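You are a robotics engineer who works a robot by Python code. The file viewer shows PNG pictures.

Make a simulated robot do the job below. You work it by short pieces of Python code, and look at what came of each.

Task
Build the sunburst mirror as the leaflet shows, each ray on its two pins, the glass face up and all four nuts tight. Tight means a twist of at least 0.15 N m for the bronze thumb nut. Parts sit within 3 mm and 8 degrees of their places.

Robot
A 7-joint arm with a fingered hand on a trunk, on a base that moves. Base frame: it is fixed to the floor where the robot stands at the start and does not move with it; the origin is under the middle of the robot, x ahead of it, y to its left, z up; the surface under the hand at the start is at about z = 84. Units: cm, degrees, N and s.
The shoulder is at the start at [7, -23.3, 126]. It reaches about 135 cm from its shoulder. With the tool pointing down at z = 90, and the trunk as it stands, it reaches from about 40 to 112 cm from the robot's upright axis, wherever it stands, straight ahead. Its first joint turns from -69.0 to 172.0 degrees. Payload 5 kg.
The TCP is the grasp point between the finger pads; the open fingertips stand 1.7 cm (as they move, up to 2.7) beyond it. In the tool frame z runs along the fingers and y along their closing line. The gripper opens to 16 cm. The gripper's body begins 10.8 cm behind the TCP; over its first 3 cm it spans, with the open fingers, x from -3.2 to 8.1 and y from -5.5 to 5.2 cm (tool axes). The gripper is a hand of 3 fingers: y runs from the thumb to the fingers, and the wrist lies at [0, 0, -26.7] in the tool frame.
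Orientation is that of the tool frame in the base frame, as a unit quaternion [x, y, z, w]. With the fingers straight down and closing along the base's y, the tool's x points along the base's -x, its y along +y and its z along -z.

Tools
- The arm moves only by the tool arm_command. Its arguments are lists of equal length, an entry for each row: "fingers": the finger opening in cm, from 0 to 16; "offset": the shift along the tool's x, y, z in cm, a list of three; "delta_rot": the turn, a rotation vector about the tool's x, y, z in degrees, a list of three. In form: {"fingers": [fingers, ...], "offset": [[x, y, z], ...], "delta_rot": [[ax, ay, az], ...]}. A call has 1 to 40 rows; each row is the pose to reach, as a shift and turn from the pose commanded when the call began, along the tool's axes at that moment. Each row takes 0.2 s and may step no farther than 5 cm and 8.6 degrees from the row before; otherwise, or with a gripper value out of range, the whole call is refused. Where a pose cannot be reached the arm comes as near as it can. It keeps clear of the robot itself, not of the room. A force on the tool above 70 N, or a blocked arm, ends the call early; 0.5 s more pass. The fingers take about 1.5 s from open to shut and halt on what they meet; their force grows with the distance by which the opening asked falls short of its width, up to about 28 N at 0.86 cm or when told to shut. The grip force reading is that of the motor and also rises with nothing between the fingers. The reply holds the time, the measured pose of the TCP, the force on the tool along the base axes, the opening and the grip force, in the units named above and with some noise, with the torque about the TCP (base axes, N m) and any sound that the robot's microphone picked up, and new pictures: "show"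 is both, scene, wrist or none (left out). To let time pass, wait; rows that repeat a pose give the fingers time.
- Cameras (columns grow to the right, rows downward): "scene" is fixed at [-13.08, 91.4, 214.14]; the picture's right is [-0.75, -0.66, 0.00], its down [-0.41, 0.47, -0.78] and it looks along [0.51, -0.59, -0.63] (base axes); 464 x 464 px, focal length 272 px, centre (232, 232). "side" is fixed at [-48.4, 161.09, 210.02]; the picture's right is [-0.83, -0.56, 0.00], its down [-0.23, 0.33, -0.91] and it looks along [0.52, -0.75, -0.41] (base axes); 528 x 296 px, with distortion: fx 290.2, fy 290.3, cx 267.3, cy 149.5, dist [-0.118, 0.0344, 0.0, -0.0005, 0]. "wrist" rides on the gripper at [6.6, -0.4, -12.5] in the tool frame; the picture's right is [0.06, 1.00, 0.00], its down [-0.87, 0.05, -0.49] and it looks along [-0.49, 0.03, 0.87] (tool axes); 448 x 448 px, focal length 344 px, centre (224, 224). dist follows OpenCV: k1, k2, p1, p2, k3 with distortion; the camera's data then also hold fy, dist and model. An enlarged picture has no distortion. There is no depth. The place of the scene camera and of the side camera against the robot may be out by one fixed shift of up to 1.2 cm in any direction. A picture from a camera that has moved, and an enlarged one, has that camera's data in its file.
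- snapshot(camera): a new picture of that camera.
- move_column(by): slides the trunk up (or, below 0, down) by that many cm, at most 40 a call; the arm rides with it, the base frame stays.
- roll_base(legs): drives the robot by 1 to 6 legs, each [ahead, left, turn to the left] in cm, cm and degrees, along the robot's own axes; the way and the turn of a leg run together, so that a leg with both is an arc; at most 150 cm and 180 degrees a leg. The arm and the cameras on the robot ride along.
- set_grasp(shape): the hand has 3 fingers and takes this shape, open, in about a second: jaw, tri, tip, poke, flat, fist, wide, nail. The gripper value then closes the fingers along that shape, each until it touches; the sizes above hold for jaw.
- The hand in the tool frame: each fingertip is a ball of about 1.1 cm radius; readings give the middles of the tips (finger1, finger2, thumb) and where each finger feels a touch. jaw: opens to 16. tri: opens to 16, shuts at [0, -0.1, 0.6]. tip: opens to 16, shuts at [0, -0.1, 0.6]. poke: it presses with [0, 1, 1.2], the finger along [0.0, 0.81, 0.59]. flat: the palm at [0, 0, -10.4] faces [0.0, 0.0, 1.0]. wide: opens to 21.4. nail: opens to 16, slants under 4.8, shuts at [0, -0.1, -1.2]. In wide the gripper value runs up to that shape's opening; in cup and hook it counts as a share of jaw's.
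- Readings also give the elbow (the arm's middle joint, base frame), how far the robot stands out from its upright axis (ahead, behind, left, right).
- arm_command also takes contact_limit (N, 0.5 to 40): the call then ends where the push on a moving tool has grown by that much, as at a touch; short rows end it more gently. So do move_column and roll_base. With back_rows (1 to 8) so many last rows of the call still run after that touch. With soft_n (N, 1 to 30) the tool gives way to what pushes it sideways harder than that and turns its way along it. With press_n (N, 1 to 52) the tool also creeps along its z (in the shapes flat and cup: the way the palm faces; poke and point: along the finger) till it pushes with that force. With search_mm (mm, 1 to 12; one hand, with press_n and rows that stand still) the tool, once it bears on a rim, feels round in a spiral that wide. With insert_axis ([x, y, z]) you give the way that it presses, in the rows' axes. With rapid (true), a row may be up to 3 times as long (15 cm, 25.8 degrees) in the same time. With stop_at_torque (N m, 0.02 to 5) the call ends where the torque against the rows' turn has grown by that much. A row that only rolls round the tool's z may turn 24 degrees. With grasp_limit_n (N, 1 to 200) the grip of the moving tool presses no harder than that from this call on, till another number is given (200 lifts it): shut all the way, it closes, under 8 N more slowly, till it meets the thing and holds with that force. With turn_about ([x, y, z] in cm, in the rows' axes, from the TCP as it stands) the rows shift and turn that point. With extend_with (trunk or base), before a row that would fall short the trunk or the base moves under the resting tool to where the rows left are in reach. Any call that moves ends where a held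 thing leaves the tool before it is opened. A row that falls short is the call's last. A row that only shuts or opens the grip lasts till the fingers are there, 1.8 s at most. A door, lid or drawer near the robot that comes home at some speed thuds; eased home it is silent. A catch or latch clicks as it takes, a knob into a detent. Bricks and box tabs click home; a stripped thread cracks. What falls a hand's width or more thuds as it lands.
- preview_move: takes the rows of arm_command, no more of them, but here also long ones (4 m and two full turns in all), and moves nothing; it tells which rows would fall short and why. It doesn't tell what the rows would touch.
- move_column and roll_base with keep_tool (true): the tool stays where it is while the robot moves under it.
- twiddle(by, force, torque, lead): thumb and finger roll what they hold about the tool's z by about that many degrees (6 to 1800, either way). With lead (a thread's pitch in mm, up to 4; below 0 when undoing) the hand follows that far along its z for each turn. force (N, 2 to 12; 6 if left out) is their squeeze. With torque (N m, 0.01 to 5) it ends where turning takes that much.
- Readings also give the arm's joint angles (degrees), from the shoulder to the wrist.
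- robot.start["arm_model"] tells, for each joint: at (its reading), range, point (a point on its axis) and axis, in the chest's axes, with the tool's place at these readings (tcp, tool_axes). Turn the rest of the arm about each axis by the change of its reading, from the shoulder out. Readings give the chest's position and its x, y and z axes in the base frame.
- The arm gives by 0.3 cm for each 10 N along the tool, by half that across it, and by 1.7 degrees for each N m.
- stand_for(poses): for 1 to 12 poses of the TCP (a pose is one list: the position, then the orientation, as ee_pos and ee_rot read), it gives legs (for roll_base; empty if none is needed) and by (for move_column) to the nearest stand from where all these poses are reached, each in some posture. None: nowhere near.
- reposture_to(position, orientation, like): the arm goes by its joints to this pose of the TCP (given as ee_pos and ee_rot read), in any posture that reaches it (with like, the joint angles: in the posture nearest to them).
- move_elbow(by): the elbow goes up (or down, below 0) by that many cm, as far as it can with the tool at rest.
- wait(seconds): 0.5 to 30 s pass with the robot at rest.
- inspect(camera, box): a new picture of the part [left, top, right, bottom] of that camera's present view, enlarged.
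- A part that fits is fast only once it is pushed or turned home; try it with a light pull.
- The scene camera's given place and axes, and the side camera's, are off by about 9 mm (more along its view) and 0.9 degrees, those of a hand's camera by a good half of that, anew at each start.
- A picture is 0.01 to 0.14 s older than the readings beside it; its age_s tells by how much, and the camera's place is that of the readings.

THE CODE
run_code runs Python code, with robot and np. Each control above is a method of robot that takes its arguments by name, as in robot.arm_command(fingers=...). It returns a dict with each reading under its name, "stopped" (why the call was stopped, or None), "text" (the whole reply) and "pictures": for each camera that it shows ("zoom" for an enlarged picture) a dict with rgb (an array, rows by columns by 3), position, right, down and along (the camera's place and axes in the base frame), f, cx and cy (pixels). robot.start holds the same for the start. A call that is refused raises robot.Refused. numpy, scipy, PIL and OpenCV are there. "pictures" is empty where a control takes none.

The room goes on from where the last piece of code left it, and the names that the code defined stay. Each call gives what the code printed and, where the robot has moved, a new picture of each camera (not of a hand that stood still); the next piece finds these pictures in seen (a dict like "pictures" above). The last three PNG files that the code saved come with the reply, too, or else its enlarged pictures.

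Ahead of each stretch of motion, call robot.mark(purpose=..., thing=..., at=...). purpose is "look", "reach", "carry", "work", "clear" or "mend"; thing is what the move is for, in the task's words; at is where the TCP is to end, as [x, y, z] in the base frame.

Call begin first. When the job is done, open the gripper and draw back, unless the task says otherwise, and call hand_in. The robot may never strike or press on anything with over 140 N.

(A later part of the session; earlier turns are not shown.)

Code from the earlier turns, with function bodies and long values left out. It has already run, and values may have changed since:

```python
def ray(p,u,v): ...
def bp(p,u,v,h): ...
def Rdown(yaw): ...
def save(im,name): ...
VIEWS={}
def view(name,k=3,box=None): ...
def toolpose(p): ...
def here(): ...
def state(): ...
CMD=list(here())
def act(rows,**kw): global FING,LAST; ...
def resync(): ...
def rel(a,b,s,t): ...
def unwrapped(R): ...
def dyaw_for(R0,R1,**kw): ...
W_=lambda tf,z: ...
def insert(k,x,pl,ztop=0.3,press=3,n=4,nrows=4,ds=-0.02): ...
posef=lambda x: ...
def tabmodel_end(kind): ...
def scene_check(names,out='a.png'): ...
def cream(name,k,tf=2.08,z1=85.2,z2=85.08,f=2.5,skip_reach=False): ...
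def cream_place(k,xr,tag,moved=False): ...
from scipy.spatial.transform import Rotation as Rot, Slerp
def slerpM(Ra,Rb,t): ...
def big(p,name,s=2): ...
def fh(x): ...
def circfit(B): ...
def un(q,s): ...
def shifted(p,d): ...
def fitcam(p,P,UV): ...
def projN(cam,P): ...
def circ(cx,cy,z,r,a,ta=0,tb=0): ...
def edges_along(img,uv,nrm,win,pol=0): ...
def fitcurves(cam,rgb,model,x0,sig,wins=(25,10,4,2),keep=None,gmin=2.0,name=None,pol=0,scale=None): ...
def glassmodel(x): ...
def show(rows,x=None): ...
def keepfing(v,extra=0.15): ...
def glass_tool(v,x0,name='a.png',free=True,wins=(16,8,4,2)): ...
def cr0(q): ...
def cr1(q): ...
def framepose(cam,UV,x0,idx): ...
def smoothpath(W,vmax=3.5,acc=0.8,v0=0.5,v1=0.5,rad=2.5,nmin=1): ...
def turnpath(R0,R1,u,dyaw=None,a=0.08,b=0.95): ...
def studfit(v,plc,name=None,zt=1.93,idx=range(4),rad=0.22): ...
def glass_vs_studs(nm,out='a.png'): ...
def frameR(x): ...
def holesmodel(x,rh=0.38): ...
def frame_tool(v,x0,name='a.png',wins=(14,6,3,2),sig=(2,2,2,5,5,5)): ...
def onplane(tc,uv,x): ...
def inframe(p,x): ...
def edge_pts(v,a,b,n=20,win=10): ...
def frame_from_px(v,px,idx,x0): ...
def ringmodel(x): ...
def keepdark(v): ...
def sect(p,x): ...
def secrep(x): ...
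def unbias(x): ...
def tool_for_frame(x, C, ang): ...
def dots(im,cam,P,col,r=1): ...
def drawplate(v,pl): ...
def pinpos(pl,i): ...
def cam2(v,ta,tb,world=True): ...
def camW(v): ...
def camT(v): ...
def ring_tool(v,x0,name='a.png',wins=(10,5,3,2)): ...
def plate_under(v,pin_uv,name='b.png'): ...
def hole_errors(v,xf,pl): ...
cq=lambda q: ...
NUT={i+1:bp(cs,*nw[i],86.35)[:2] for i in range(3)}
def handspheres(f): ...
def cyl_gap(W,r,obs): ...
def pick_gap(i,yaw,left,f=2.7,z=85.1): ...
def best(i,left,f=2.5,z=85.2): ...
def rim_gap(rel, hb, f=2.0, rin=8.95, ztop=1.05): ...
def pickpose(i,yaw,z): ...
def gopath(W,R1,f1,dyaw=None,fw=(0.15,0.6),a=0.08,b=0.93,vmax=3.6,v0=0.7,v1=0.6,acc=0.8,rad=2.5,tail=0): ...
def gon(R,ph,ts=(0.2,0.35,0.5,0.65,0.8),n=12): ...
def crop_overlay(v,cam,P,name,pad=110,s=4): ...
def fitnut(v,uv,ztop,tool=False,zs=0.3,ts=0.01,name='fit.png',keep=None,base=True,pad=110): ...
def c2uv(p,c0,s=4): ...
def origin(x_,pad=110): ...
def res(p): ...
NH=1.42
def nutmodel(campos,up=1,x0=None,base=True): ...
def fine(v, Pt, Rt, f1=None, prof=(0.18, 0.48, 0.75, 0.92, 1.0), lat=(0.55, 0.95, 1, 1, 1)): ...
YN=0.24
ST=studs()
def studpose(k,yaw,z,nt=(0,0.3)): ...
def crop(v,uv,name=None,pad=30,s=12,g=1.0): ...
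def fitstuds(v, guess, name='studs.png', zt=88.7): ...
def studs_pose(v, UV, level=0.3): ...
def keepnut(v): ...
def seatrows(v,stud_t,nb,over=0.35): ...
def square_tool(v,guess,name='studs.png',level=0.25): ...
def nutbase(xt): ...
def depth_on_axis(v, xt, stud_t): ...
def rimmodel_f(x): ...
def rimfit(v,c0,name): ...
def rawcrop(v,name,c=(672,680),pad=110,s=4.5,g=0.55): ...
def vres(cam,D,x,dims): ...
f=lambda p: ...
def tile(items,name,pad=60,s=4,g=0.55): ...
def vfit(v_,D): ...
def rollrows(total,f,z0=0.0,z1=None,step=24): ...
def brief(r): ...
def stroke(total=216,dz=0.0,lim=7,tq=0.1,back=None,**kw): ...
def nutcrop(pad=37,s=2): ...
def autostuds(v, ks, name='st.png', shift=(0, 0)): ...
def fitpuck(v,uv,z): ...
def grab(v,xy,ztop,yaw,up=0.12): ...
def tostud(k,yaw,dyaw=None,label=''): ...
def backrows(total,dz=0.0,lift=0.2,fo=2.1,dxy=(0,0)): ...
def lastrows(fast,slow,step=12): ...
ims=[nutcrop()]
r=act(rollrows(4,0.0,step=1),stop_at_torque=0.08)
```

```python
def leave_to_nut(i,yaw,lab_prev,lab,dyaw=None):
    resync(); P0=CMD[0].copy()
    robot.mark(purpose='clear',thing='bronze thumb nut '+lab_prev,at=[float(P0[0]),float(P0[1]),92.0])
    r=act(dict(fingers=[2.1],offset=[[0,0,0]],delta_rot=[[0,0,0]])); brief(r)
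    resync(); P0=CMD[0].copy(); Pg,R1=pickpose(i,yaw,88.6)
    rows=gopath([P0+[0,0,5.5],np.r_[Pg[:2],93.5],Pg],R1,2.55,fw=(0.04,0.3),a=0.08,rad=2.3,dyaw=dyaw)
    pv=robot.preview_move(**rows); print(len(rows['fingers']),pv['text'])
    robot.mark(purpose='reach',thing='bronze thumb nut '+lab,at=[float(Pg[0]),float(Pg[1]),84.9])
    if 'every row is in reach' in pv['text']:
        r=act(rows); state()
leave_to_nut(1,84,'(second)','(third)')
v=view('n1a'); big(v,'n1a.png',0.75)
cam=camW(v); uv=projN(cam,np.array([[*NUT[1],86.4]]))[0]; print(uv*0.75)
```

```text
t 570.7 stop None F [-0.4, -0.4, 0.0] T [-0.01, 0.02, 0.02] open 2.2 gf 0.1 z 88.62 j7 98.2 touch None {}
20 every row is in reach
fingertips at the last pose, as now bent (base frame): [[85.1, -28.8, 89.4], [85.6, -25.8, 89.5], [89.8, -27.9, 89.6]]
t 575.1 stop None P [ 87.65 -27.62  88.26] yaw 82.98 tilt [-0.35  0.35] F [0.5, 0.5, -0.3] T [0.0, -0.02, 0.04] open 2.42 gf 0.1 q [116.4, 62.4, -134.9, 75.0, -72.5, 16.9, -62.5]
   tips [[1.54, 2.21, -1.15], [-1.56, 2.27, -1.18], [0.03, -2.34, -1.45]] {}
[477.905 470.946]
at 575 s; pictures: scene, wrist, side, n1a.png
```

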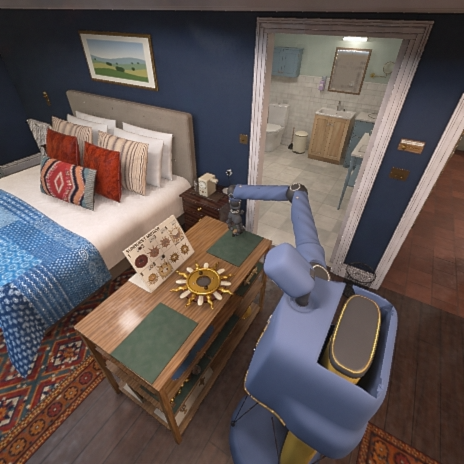

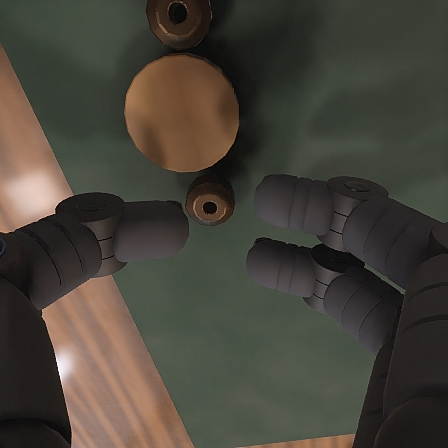

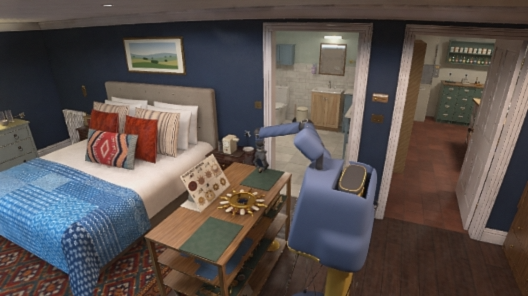

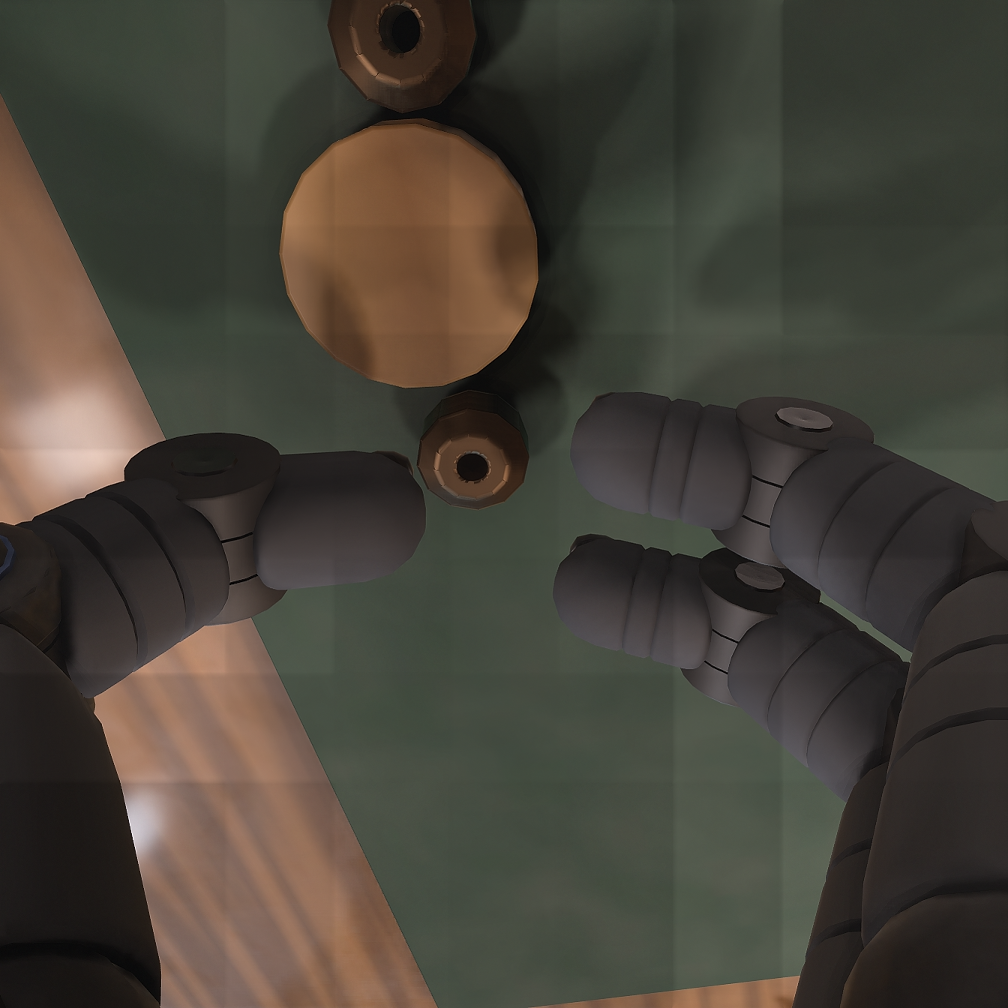

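```python
x1=fitnut(v,(472/0.75,467/0.75),86.35,zs=0.2,name='f1.png')
xp=fitpuck(v,(409/0.75,255/0.75),x1[2]); print(toolpose(v)[0])
NUT[1]=x1[:2].copy(); PUCK=xp[:2].copy()
ys=np.arange(74,95,1.); g=[pick_gap(1,y,(1,),2.42,84.95) for y in ys]; yb=ys[int(np.argmax(g))]; print(yb,max(g))
```

```text
fit [ 88.201 -27.279  86.418  31.391  -0.      0.   ] n 156 med 0.41 inl 118
fit [ 89.081 -31.607   2.44 ] n 72 med 0.54 inl 57
[ 87.653 -27.621  88.255]
84.0 0.7426199749189208
at 575 s; pictures: f1.png
```

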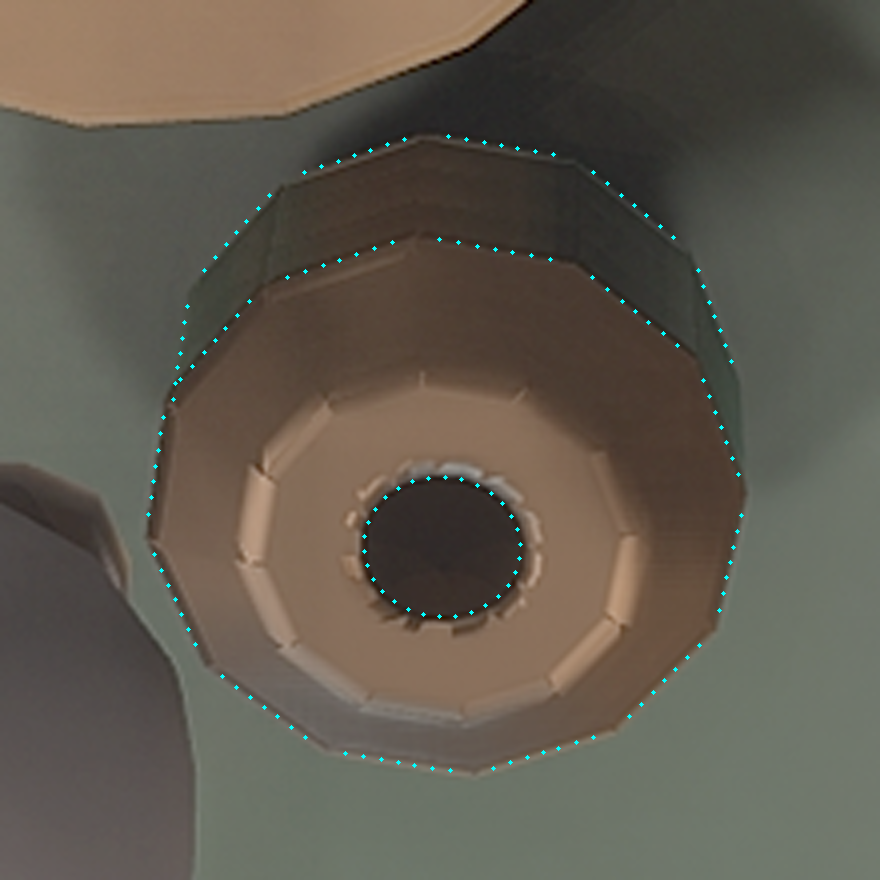

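```python
r=grab(v,x1[:2],x1[2],yb)
vc=view('n1c'); big(vc,'n1c.png',0.6)
ok=(not r['stopped']) and 1.2<r['opening']<1.7 and r.get('touch') and all(t is not None for t in r['touch'])
print(ok)
if ok:
    Pm=[here() for _ in range(1)]
    r=tostud(0,82,label='(third)')
    v=view('s0a'); big(v,'s0a.png',0.75)
    St,xs=autostuds(v,[0]); print(St[0].round(3))
    xt=fitnut(v,(506/0.75,527/0.75),-1.35,tool=True,zs=0.1,ts=3,name='ft.png',keep=keepnut(v)); print(nutbase(xt).round(3))
```

```text
[-0.394, -0.764, 3.115] [0.383, 0.313, -1.018]
t 577.0 stop None F [0.5, -0.3, 1.1] T [0.04, 0.0, -0.01] open 2.42 gf 0.0 z 84.97 j7 -63.7 touch None {}
t 578.0 stop None F [0.2, -0.2, 1.3] T [0.02, 0.03, 0.0] open 1.62 gf 3.0 z 84.95 j7 -63.7 touch [[0.86, 0.94, -1.08], [-0.71, 1.25, -1.09], [-0.23, -0.99, -1.08]] {}
[[1.52, 1.67, -1.35], [-1.52, 1.78, -1.23], [-0.01, -2.13, -1.3]]
True
23 every row is in reach
fingertips at the last pose, as now bent (base frame): [[71.9, 24.0, 93.3], [72.2, 27.0, 93.2], [75.9, 25.0, 93.4]]
t 579.1 stop stopped in row 4: the held thing left the tool; the commanded pose is now the measured one P [ 88.53 -27.36  86.84] yaw 83.99 tilt [-0.13  0.1 ] F [0.8, 0.4, -0.9] T [-0.01, 0.01, 0.03] open 0.16 gf 0.1 q [112.2, 62.4, -129.9, 73.5, -73.5, 15.0, -64.3]
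   tips [[1.51, 1.02, -1.04], [-1.46, 1.02, -1.17], [-0.01, -1.28, -1.36]] {}
fit [74.208 20.744  0.2  ] n 0 med nan inl 0
Traceback (most recent call last):
  File "code175", line 13, in autostuds
    return square_tool(v,G,name)
  File "code159", line 2, in square_tool
    UV=fitstuds(v,guess,name); SP,xs=studs_pose(v,UV,level); P0,R0=toolpose(v)
  File "code157", line 15, in fitstuds
    u_,w_=int(uv[0]),int(uv[1]); cr=crop(v,uv,pad=28,s=7)
                                    ~~~~^^^^^^^^^^^^^^^^^
  File "code157", line 3, in crop
    cr=(255*(cr/255.)**g).astype(np.uint8); cr=cv2.resize(cr,None,fx=s,fy=s,interpolation=cv2.INTER_CUBIC)
                                               ~~~~~~~~~~^^^^^^^^^^^^^^^^^^^^^^^^^^^^^^^^^^^^^^^^^^^^^^^^^
cv2.error: OpenCV(4.12.0) /io/opencv/modules/imgproc/src/resize.cpp:4208: error: (-215:Assertion failed) !ssize.empty() in function 'resize'
at 579 s; pictures: scene, wrist, side, n1c.png, s0a.png
```

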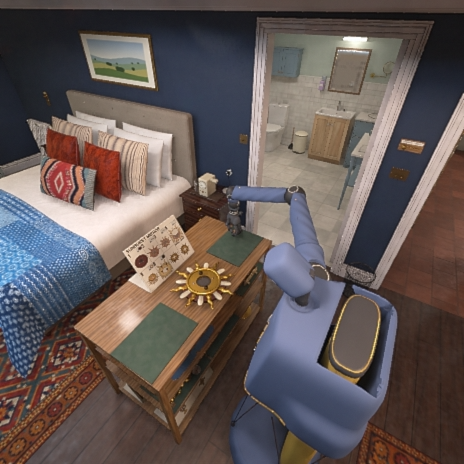

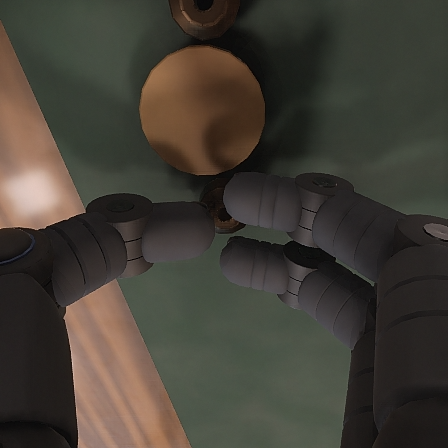

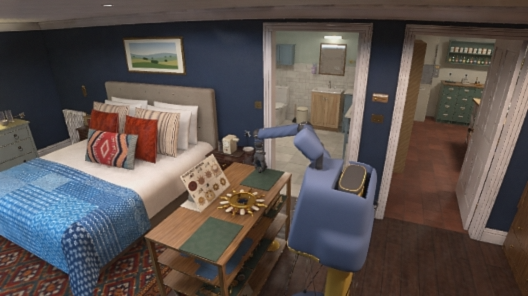

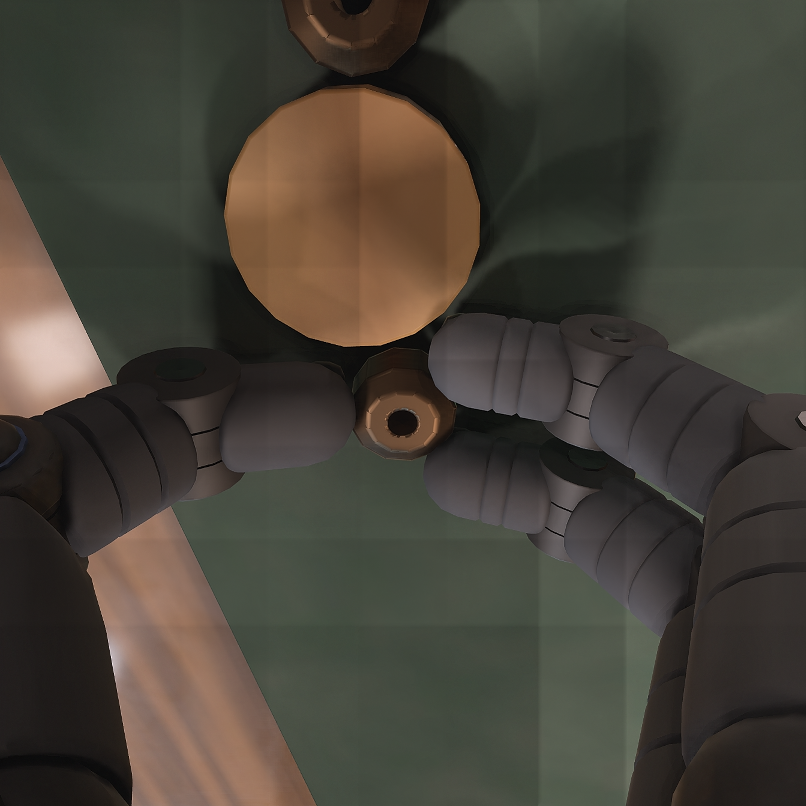

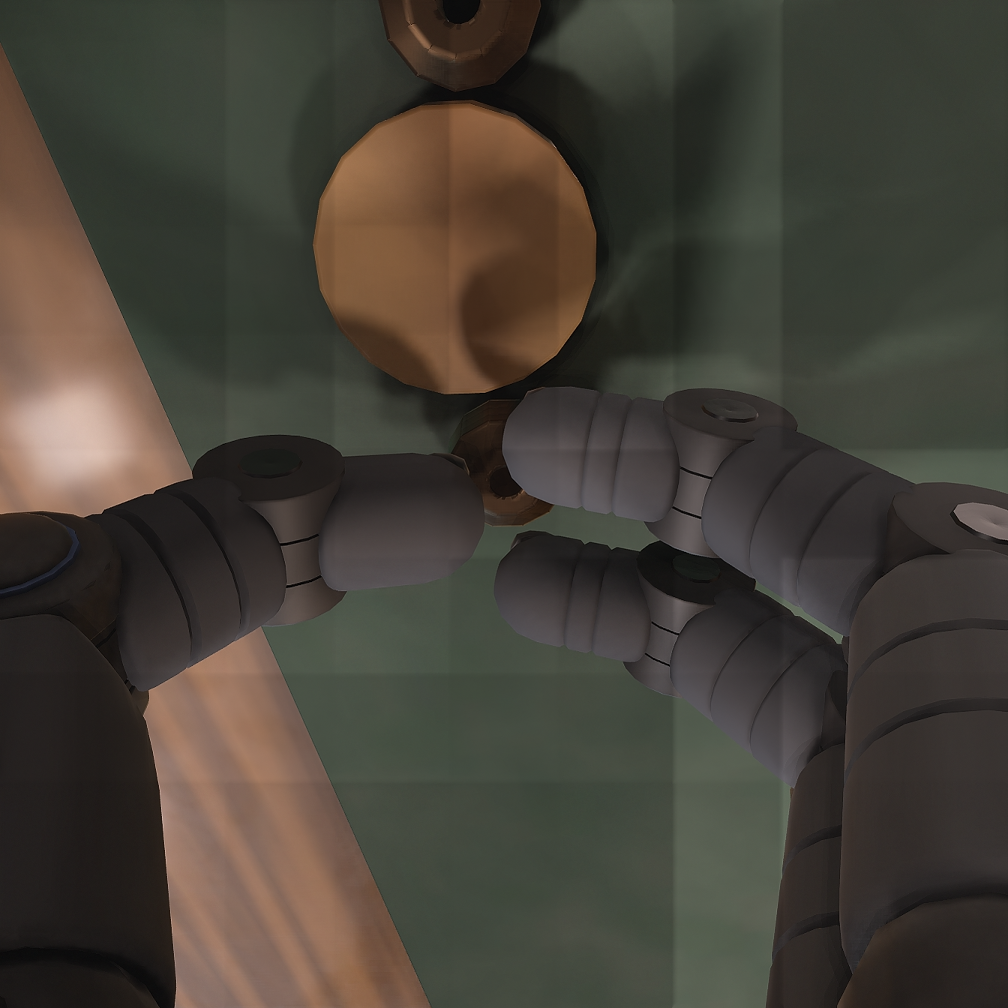

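```python
robot.mark(purpose='mend',thing='bronze thumb nut (third)',at=[88.45,-27.3,84.8])
r=act(dict(fingers=[2.6],offset=[[0,0,0]],delta_rot=[[0,0,0]])); brief(r)
v=view('n1d'); big(v,'n1d.png',0.6)
x1=fitnut(v,(505/0.75,483/0.75),86.4,zs=0.2,name='f1.png'); print(toolpose(v)[0])
xt=fitnut(vc,(503/0.75,528/0.75),-1.35,tool=True,zs=0.1,ts=3,name='ft.png',keep=keepnut(vc))
```

```text
t 580.1 stop None F [-0.3, -0.8, 0.1] T [0.0, 0.0, 0.02] open 2.42 gf 0.1 z 86.9 j7 -64.3 touch None {}
fit [ 88.38  -27.23   86.33   14.375  -0.      0.   ] n 149 med 0.43 inl 118
[ 88.476 -27.286  86.929]
fit [-0.022  0.165 -1.263 15.658  0.75   0.166] n 93 med 0.33 inl 73
at 580 s; pictures: scene, wrist, side, n1d.png, f1.png, ft.png
```

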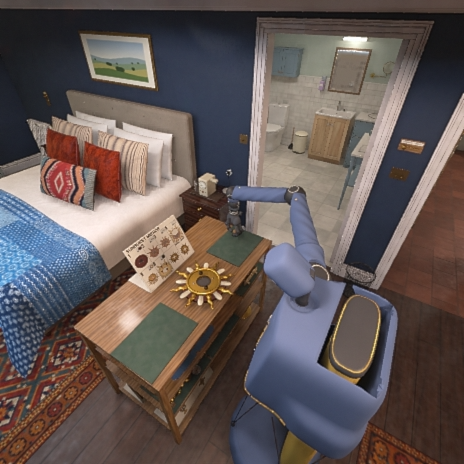

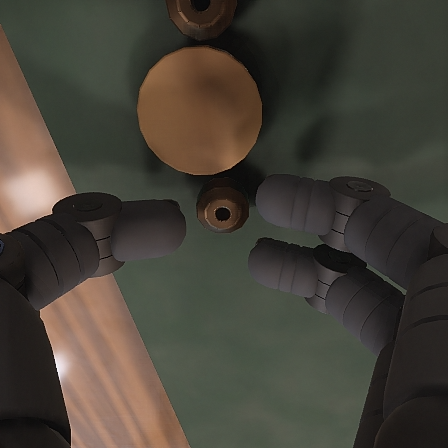

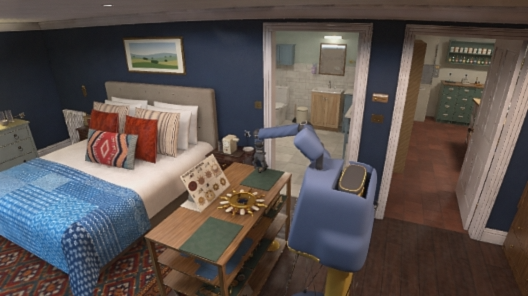

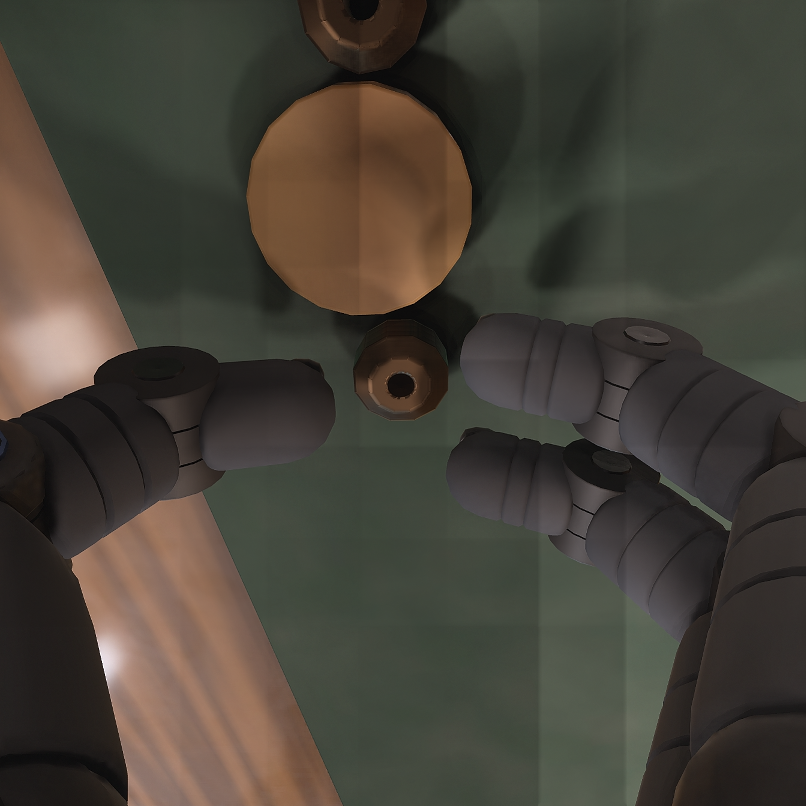

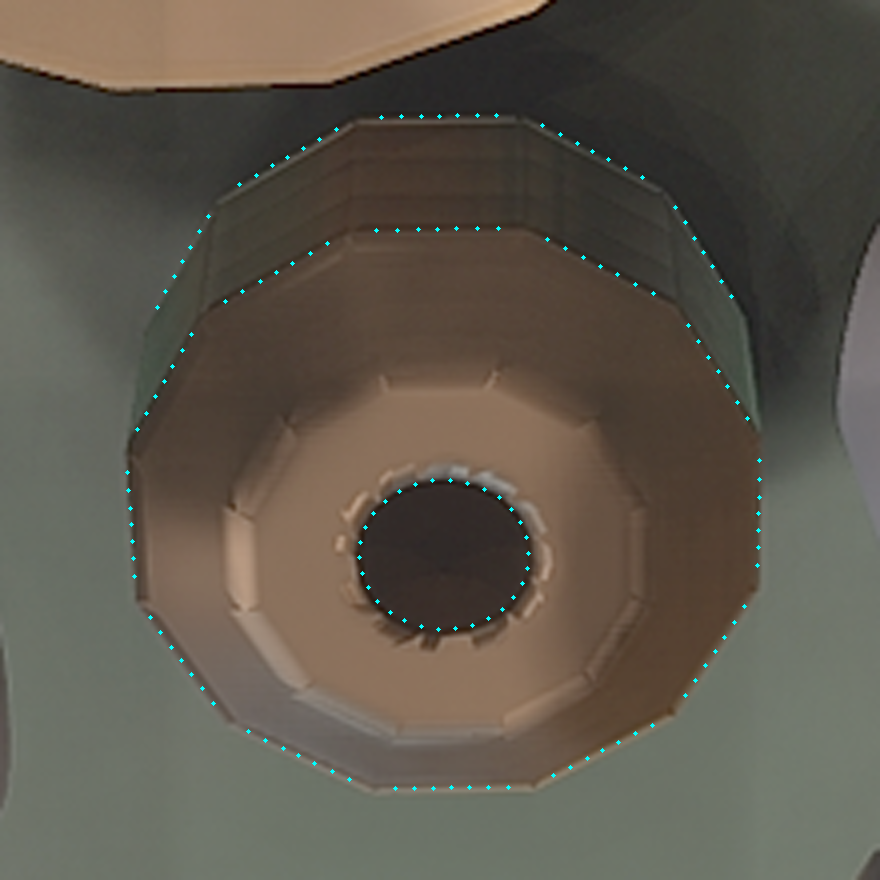

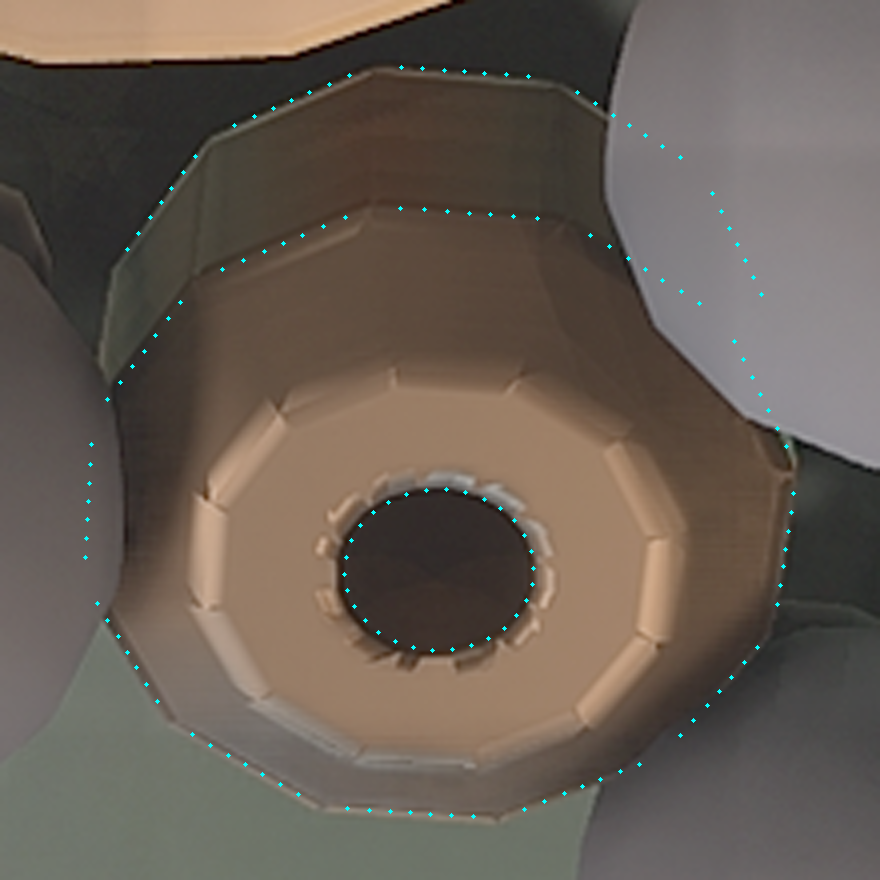

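```python
def grab(v,xy,ztop,yaw,up=-0.05,prof=(0.18,0.48,0.75,0.92,1.0),lat=(0.55,0.95,1,1,1)):
    Rt=Rdown(yaw).as_matrix(); Pt=np.r_[xy,ztop-NH+0.02+up]-Rt@np.array([0,YN,0])
    rows=fine(v,Pt,Rt,prof=prof,lat=lat); print(rows['offset'][-1],rows['delta_rot'][-1])
    r=act(rows,contact_limit=4); brief(r)
    if r['stopped']: return r
    r=act(dict(fingers=[0.0],offset=[[0,0,0]],delta_rot=[[0,0,0]]),grasp_limit_n=7); brief(r); print(r['fingertips'])
    return r
r=grab(v,x1[:2],x1[2],84,prof=(0.25,0.62,0.88,1.0),lat=(0.7,1,1,1))
vc=view('n1e'); big(vc,'n1e.png',0.6)
xt=fitnut(vc,(506/0.75,531/0.75),-1.45,tool=True,zs=0.1,ts=3,name='ft.png',keep=keepnut(vc))
```

```text
[-0.045, -0.144, 2.048] [0.145, 0.013, 0.018]
t 581.4 stop None F [-0.6, 0.5, 0.2] T [-0.01, -0.01, 0.04] open 2.42 gf 0.1 z 84.87 j7 -64.1 touch None {}
t 582.5 stop None F [0.6, -0.6, -0.3] T [0.0, 0.01, 0.02] open 1.45 gf 4.5 z 84.88 j7 -64.0 touch [[0.79, 0.91, -1.21], [-0.89, 1.19, -1.25], [0.01, -0.82, -1.3]] {}
[[1.52, 1.53, -1.16], [-1.5, 1.74, -1.15], [0.05, -1.87, -1.39]]
fit [ 0.083  0.232 -1.745  9.726 -1.423  8.908] n 89 med 0.68 inl 53
at 582 s; pictures: scene, wrist, side, n1e.png, ft.png
```

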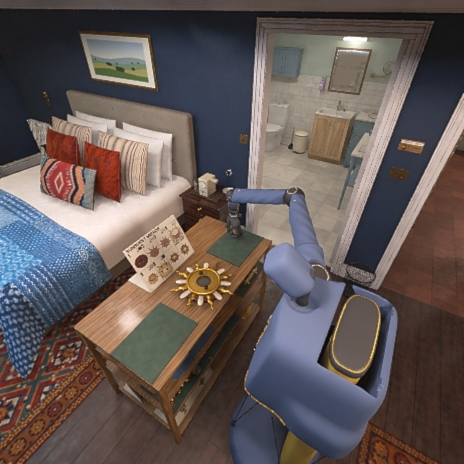

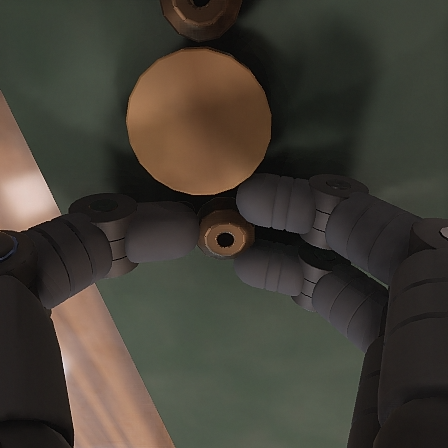

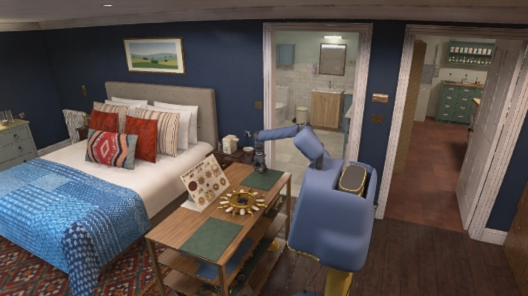

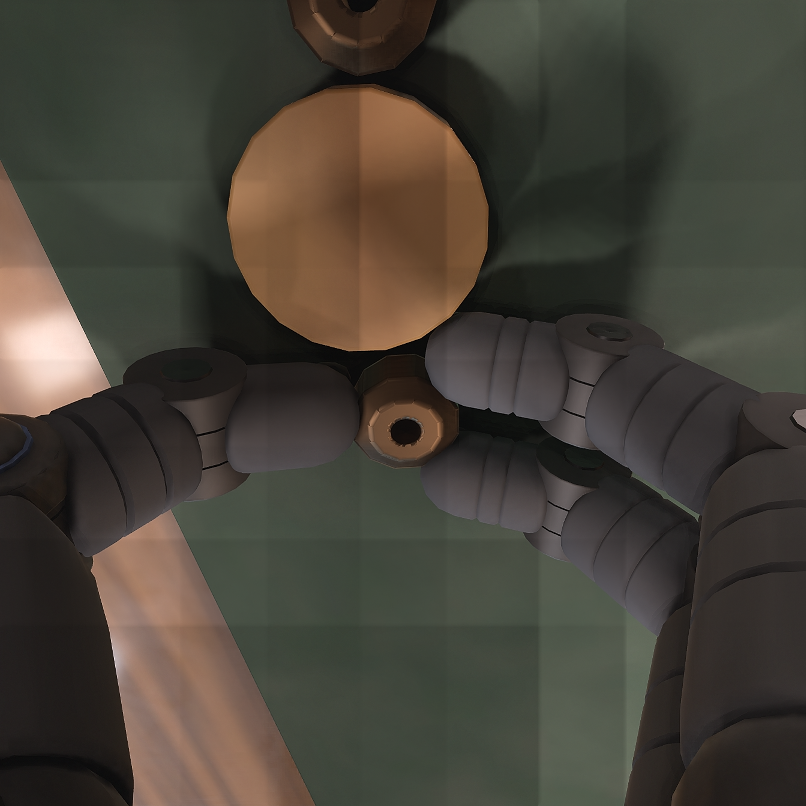

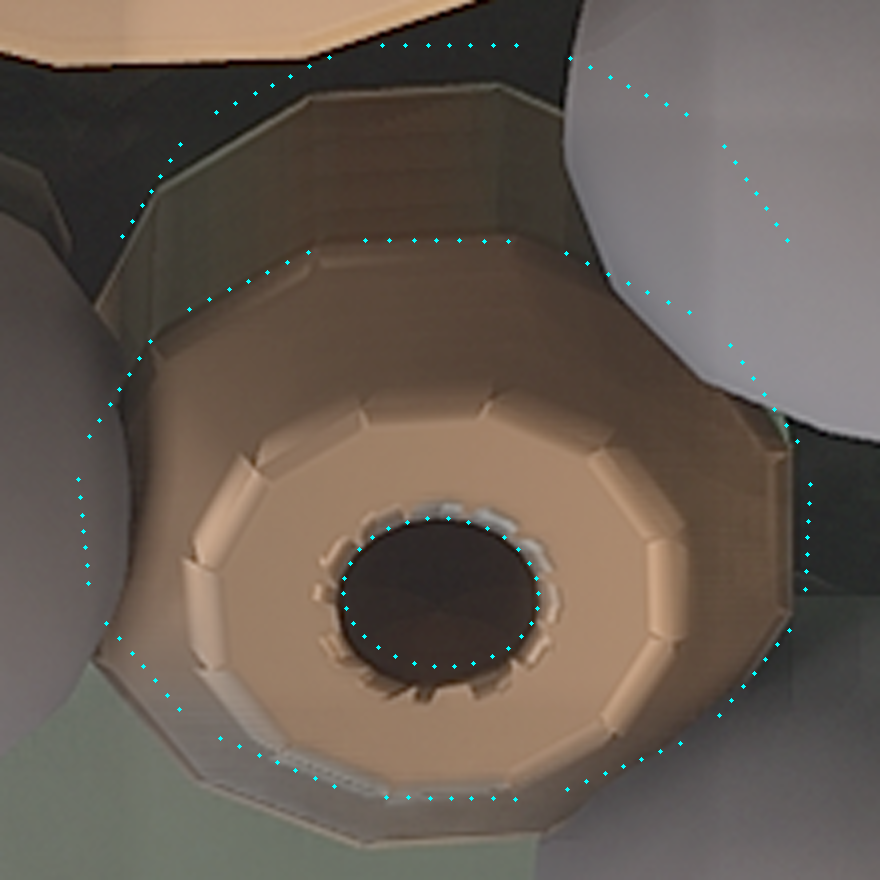

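```python
xt=fitnut(vc,(507/0.75,540/0.75),-1.45,tool=True,zs=0.1,ts=3,name='ft0.png',keep=keepnut(vc))
def tostud(k,yaw,dyaw=None,label=''):
    Pg,R1=studpose(k,yaw,92.0,(0.0,0.2)); P0=CMD[0].copy()
    rows=gopath([P0+[0,0,8.6],np.r_[Pg[:2],94.2],Pg],R1,0.0,v0=0.3,acc=0.5,rad=3.0,dyaw=dyaw,a=0.1)
    pv=robot.preview_move(**rows); print(len(rows['fingers']),pv['text'])
    if 'every row is in reach' not in pv['text']: return None
    robot.mark(purpose='carry',thing='bronze thumb nut '+label,at=[float(Pg[0]),float(Pg[1]),88.4])
    r=act(rows); state(); return r
r=tostud(0,82,label='(third)')
v=view('s0a'); big(v,'s0a.png',0.75)
```

```text
fit [-0.053  0.245 -1.575  8.434  2.696  1.232] n 86 med 0.36 inl 69
24 every row is in reach
fingertips at the last pose, as now bent (base frame): [[72.0, 24.0, 93.1], [72.3, 27.0, 93.1], [75.7, 25.0, 93.3]]
t 587.7 stop None P [73.94 25.33 91.88] yaw 81.83 tilt [0.21 0.09] F [0.1, -0.6, -0.7] T [-0.01, 0.03, 0.0] open 1.24 gf 6.8 q [112.5, 38.0, -118.6, 112.5, -70.2, 10.3, 0.1]
   tips [[1.45, 1.44, -1.16], [-1.53, 1.53, -1.21], [0.01, -1.92, -1.31]] {'touch': [[0.94, 0.93, -1.16], [-0.95, 1.0, -1.09], [0.0, -0.85, -1.28]]}
at 588 s; pictures: scene, wrist, side, ft0.png, s0a.png
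```

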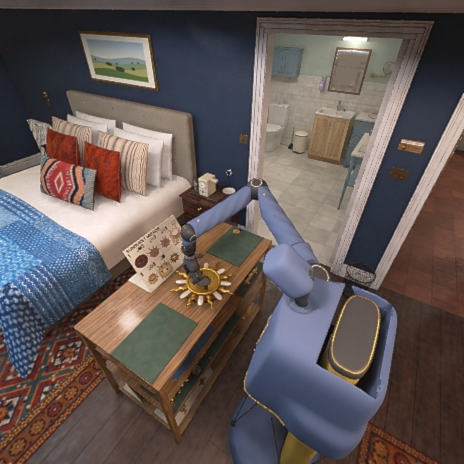

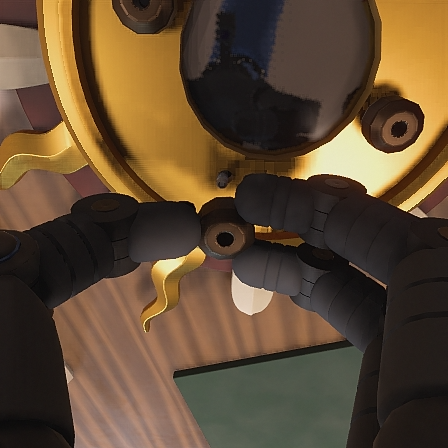

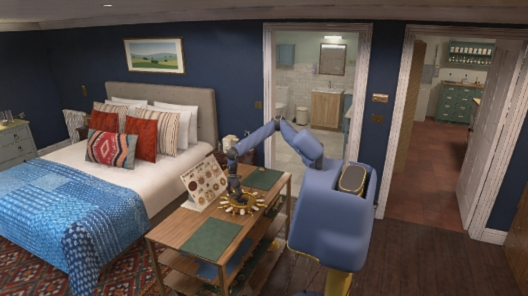

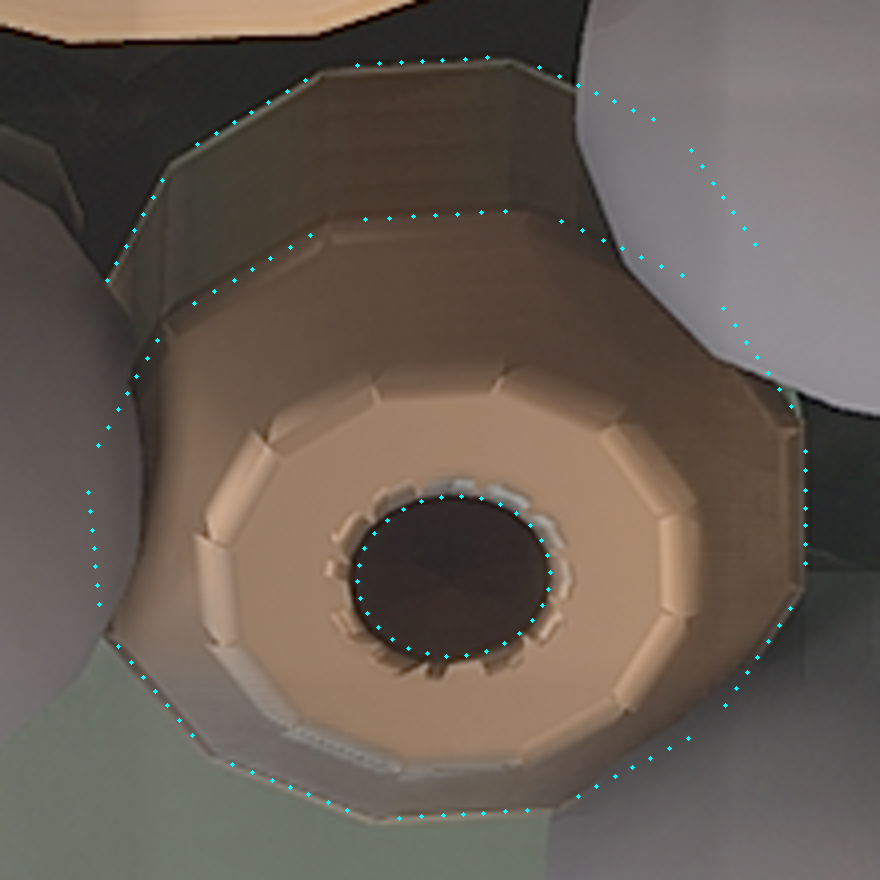

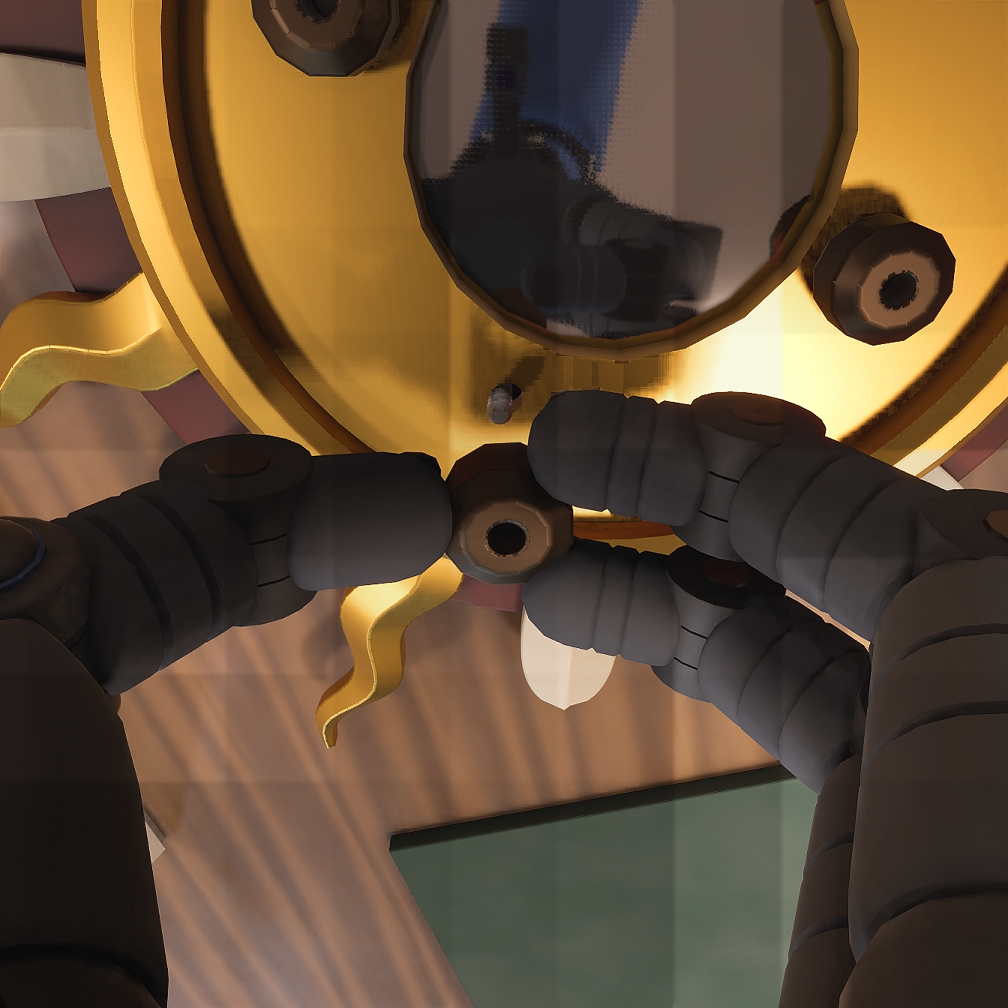

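```python
UV=fitstuds(v,{0:(499/0.75,413/0.75)})
P0,R0=toolpose(v); c0=R0.T@(np.array([70.86,19.93,87.85])-P0)
fr=rimfit(v,c0+[0.2,0,0],'r.png')
ct=camT(v); Rf=Rot.from_rotvec([fr[3],fr[4],0],degrees=True).as_matrix(); nrm=Rf[:,2]; pt=fr[:3]-0.85*nrm
d=ray(ct,*UV[0]); s_t=ct['position']+d*((pt-ct['position'])@nrm)/(d@nrm); print('stud by rim',s_t.round(3),'by pose',(R0.T@(bp(camW(v),*UV[0],88.72)-P0)).round(3))
xt=fitnut(v,(506/0.75,538/0.75),-1.52,tool=True,zs=0.1,ts=3,name='ft.png',keep=keepnut(v)); print(nutbase(xt).round(3))
```

```text
fit [73.892 25.075  0.203] n 36 med 0.4 inl 26
fit [ 6.177  2.4    3.799  2.264 -1.079] n 57 med 0.3 inl 51
stud by rim [0.453 0.017 2.746] by pose [0.278 0.025 3.157]
fit [-0.021  0.205 -1.618  7.762  0.34   0.175] n 85 med 0.5 inl 58
[-0.016  0.197 -0.198]
at 588 s; pictures: studs.png, r.png, ft.png
```

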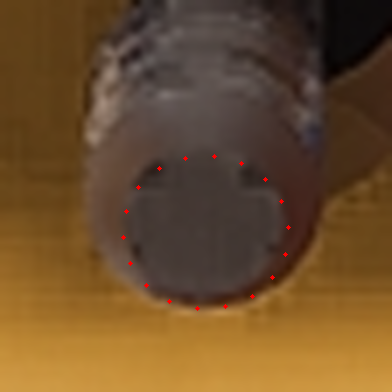

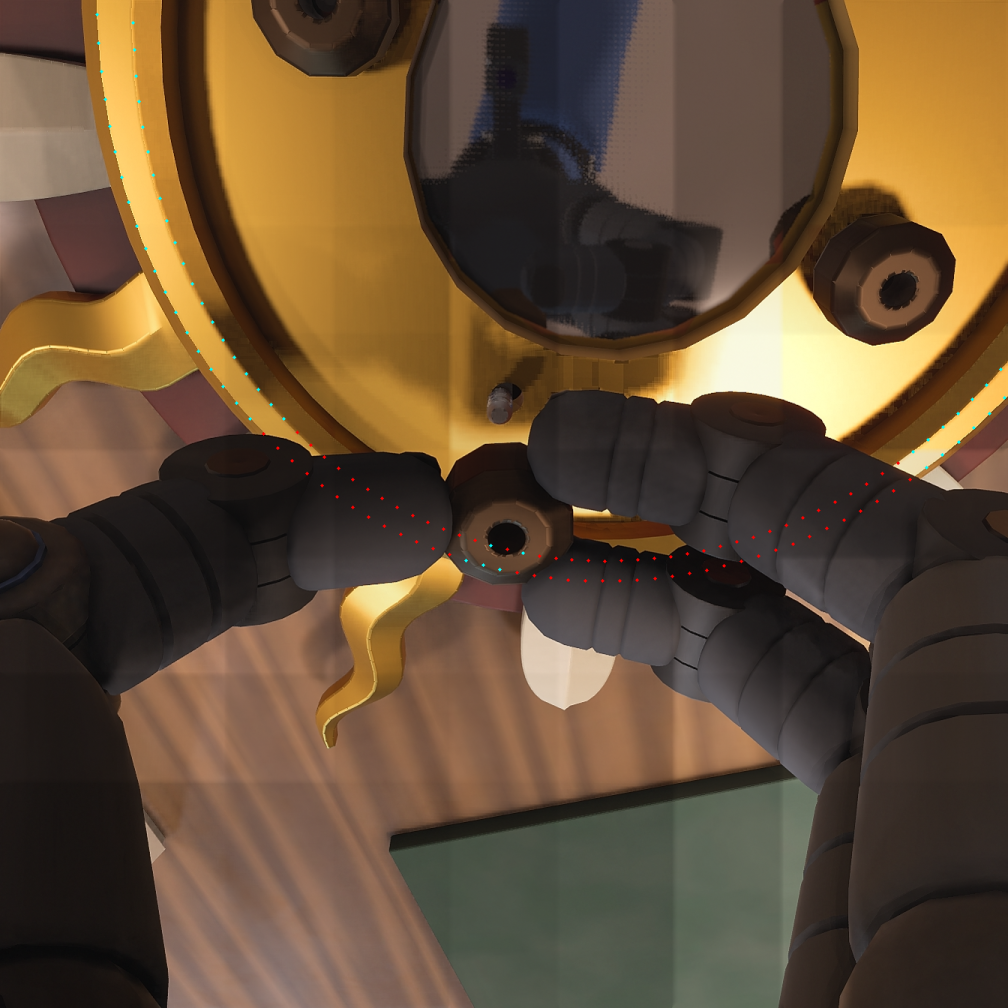

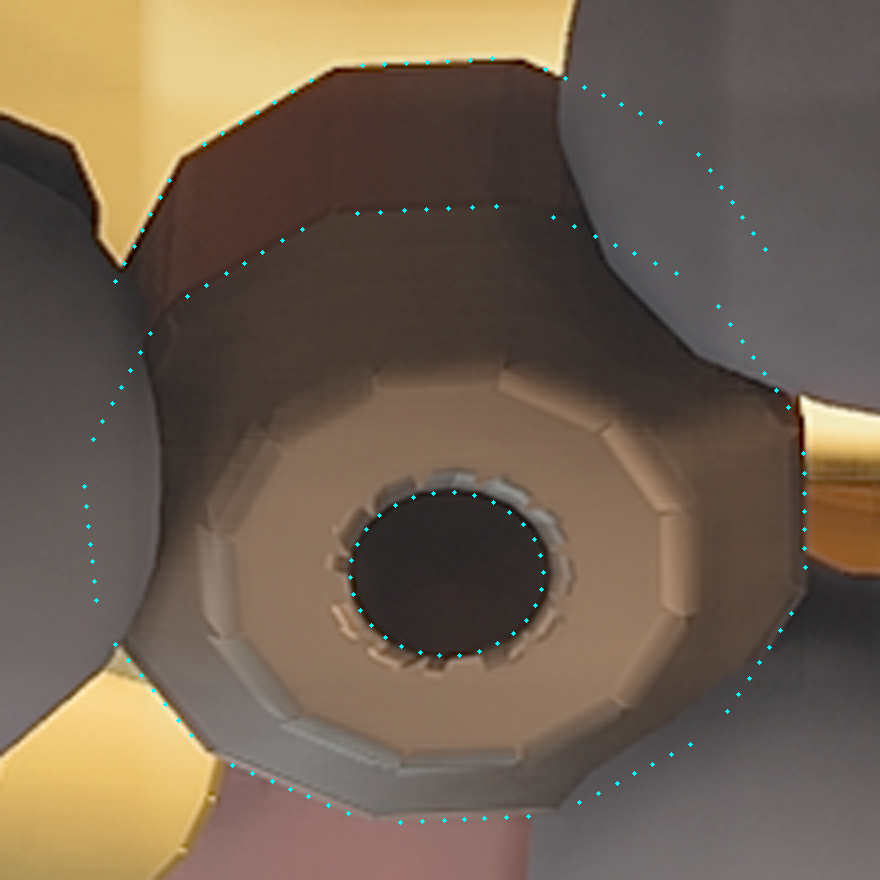

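```python
def levelfit(v,c0,rh=None,name=None,wins=(6,4,3,2)):
    P0,R0=toolpose(v); dn=R0.T@np.array([0,0,-1.]); t0=[-np.degrees(dn[1]),np.degrees(dn[0])]
    kd=keepdark(v); 
    def keep(P,uv): return kd(P,uv)&(np.hypot(uv[:,0]-675,uv[:,1]-700)>130)
    best=None; import io,contextlib
    for dz in (-0.2,0,0.2):
      for dx in (-0.15,0.0,0.15):
        for dy in (-0.12,0,0.12):
            buf=io.StringIO()
            with contextlib.redirect_stdout(buf): x=fitcurves(camT(v),v['rgb'],rimmodel_f,np.r_[np.array(c0)+[dx,dy,dz],t0],[1,1,1,0.03,0.03],wins=(4,3,2),keep=keep,gmin=1.0)
            inl=int(buf.getvalue().split()[-1]); med=float(buf.getvalue().split()[-3])
            if best is None or (inl-20*med)>best[0]: best=(inl-20*med,x)
    return fitcurves(camT(v),v['rgb'],rimmodel_f,best[1],[1,1,1,0.1,0.1],wins=(2,2),keep=keep,gmin=1.0,name=name)
def stud_by_rim(v,fr,uv):
    ct=camT(v); nrm=Rot.from_rotvec([fr[3],fr[4],0],degrees=True).as_matrix()[:,2]; pt=fr[:3]-0.85*nrm
    d=ray(ct,*uv); return ct['position']+d*((pt-ct['position'])@nrm)/(d@nrm)
fr=levelfit(v,c0+[0.25,0.1,0],name='r.png'); s_t=stud_by_rim(v,fr,UV[0]); print(s_t.round(3),np.linalg.norm((s_t-fr[:3])[:2]))
# frame centre against the stud square, from the first hover picture
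R1_=toolpose(VIEWS['s1a'])[1]; off=R1_@np.array([-0.10,0.087,0]); print('frame offset in base',off.round(3))
ctr=fr[:3]-R0.T@off; print('stud from the square',(ctr+R0.T@np.r_[ST[0]-[70.86,19.93],0.85]).round(3))
```

```text
fit [6.105 2.393 3.783 1.964 0.108] n 52 med 0.41 inl 49
[0.404 0.02  2.861] 6.17610789841459
frame offset in base [-0.12  -0.056  0.001]
stud from the square [0.389 0.239 2.952]
at 588 s; pictures: r.png
```

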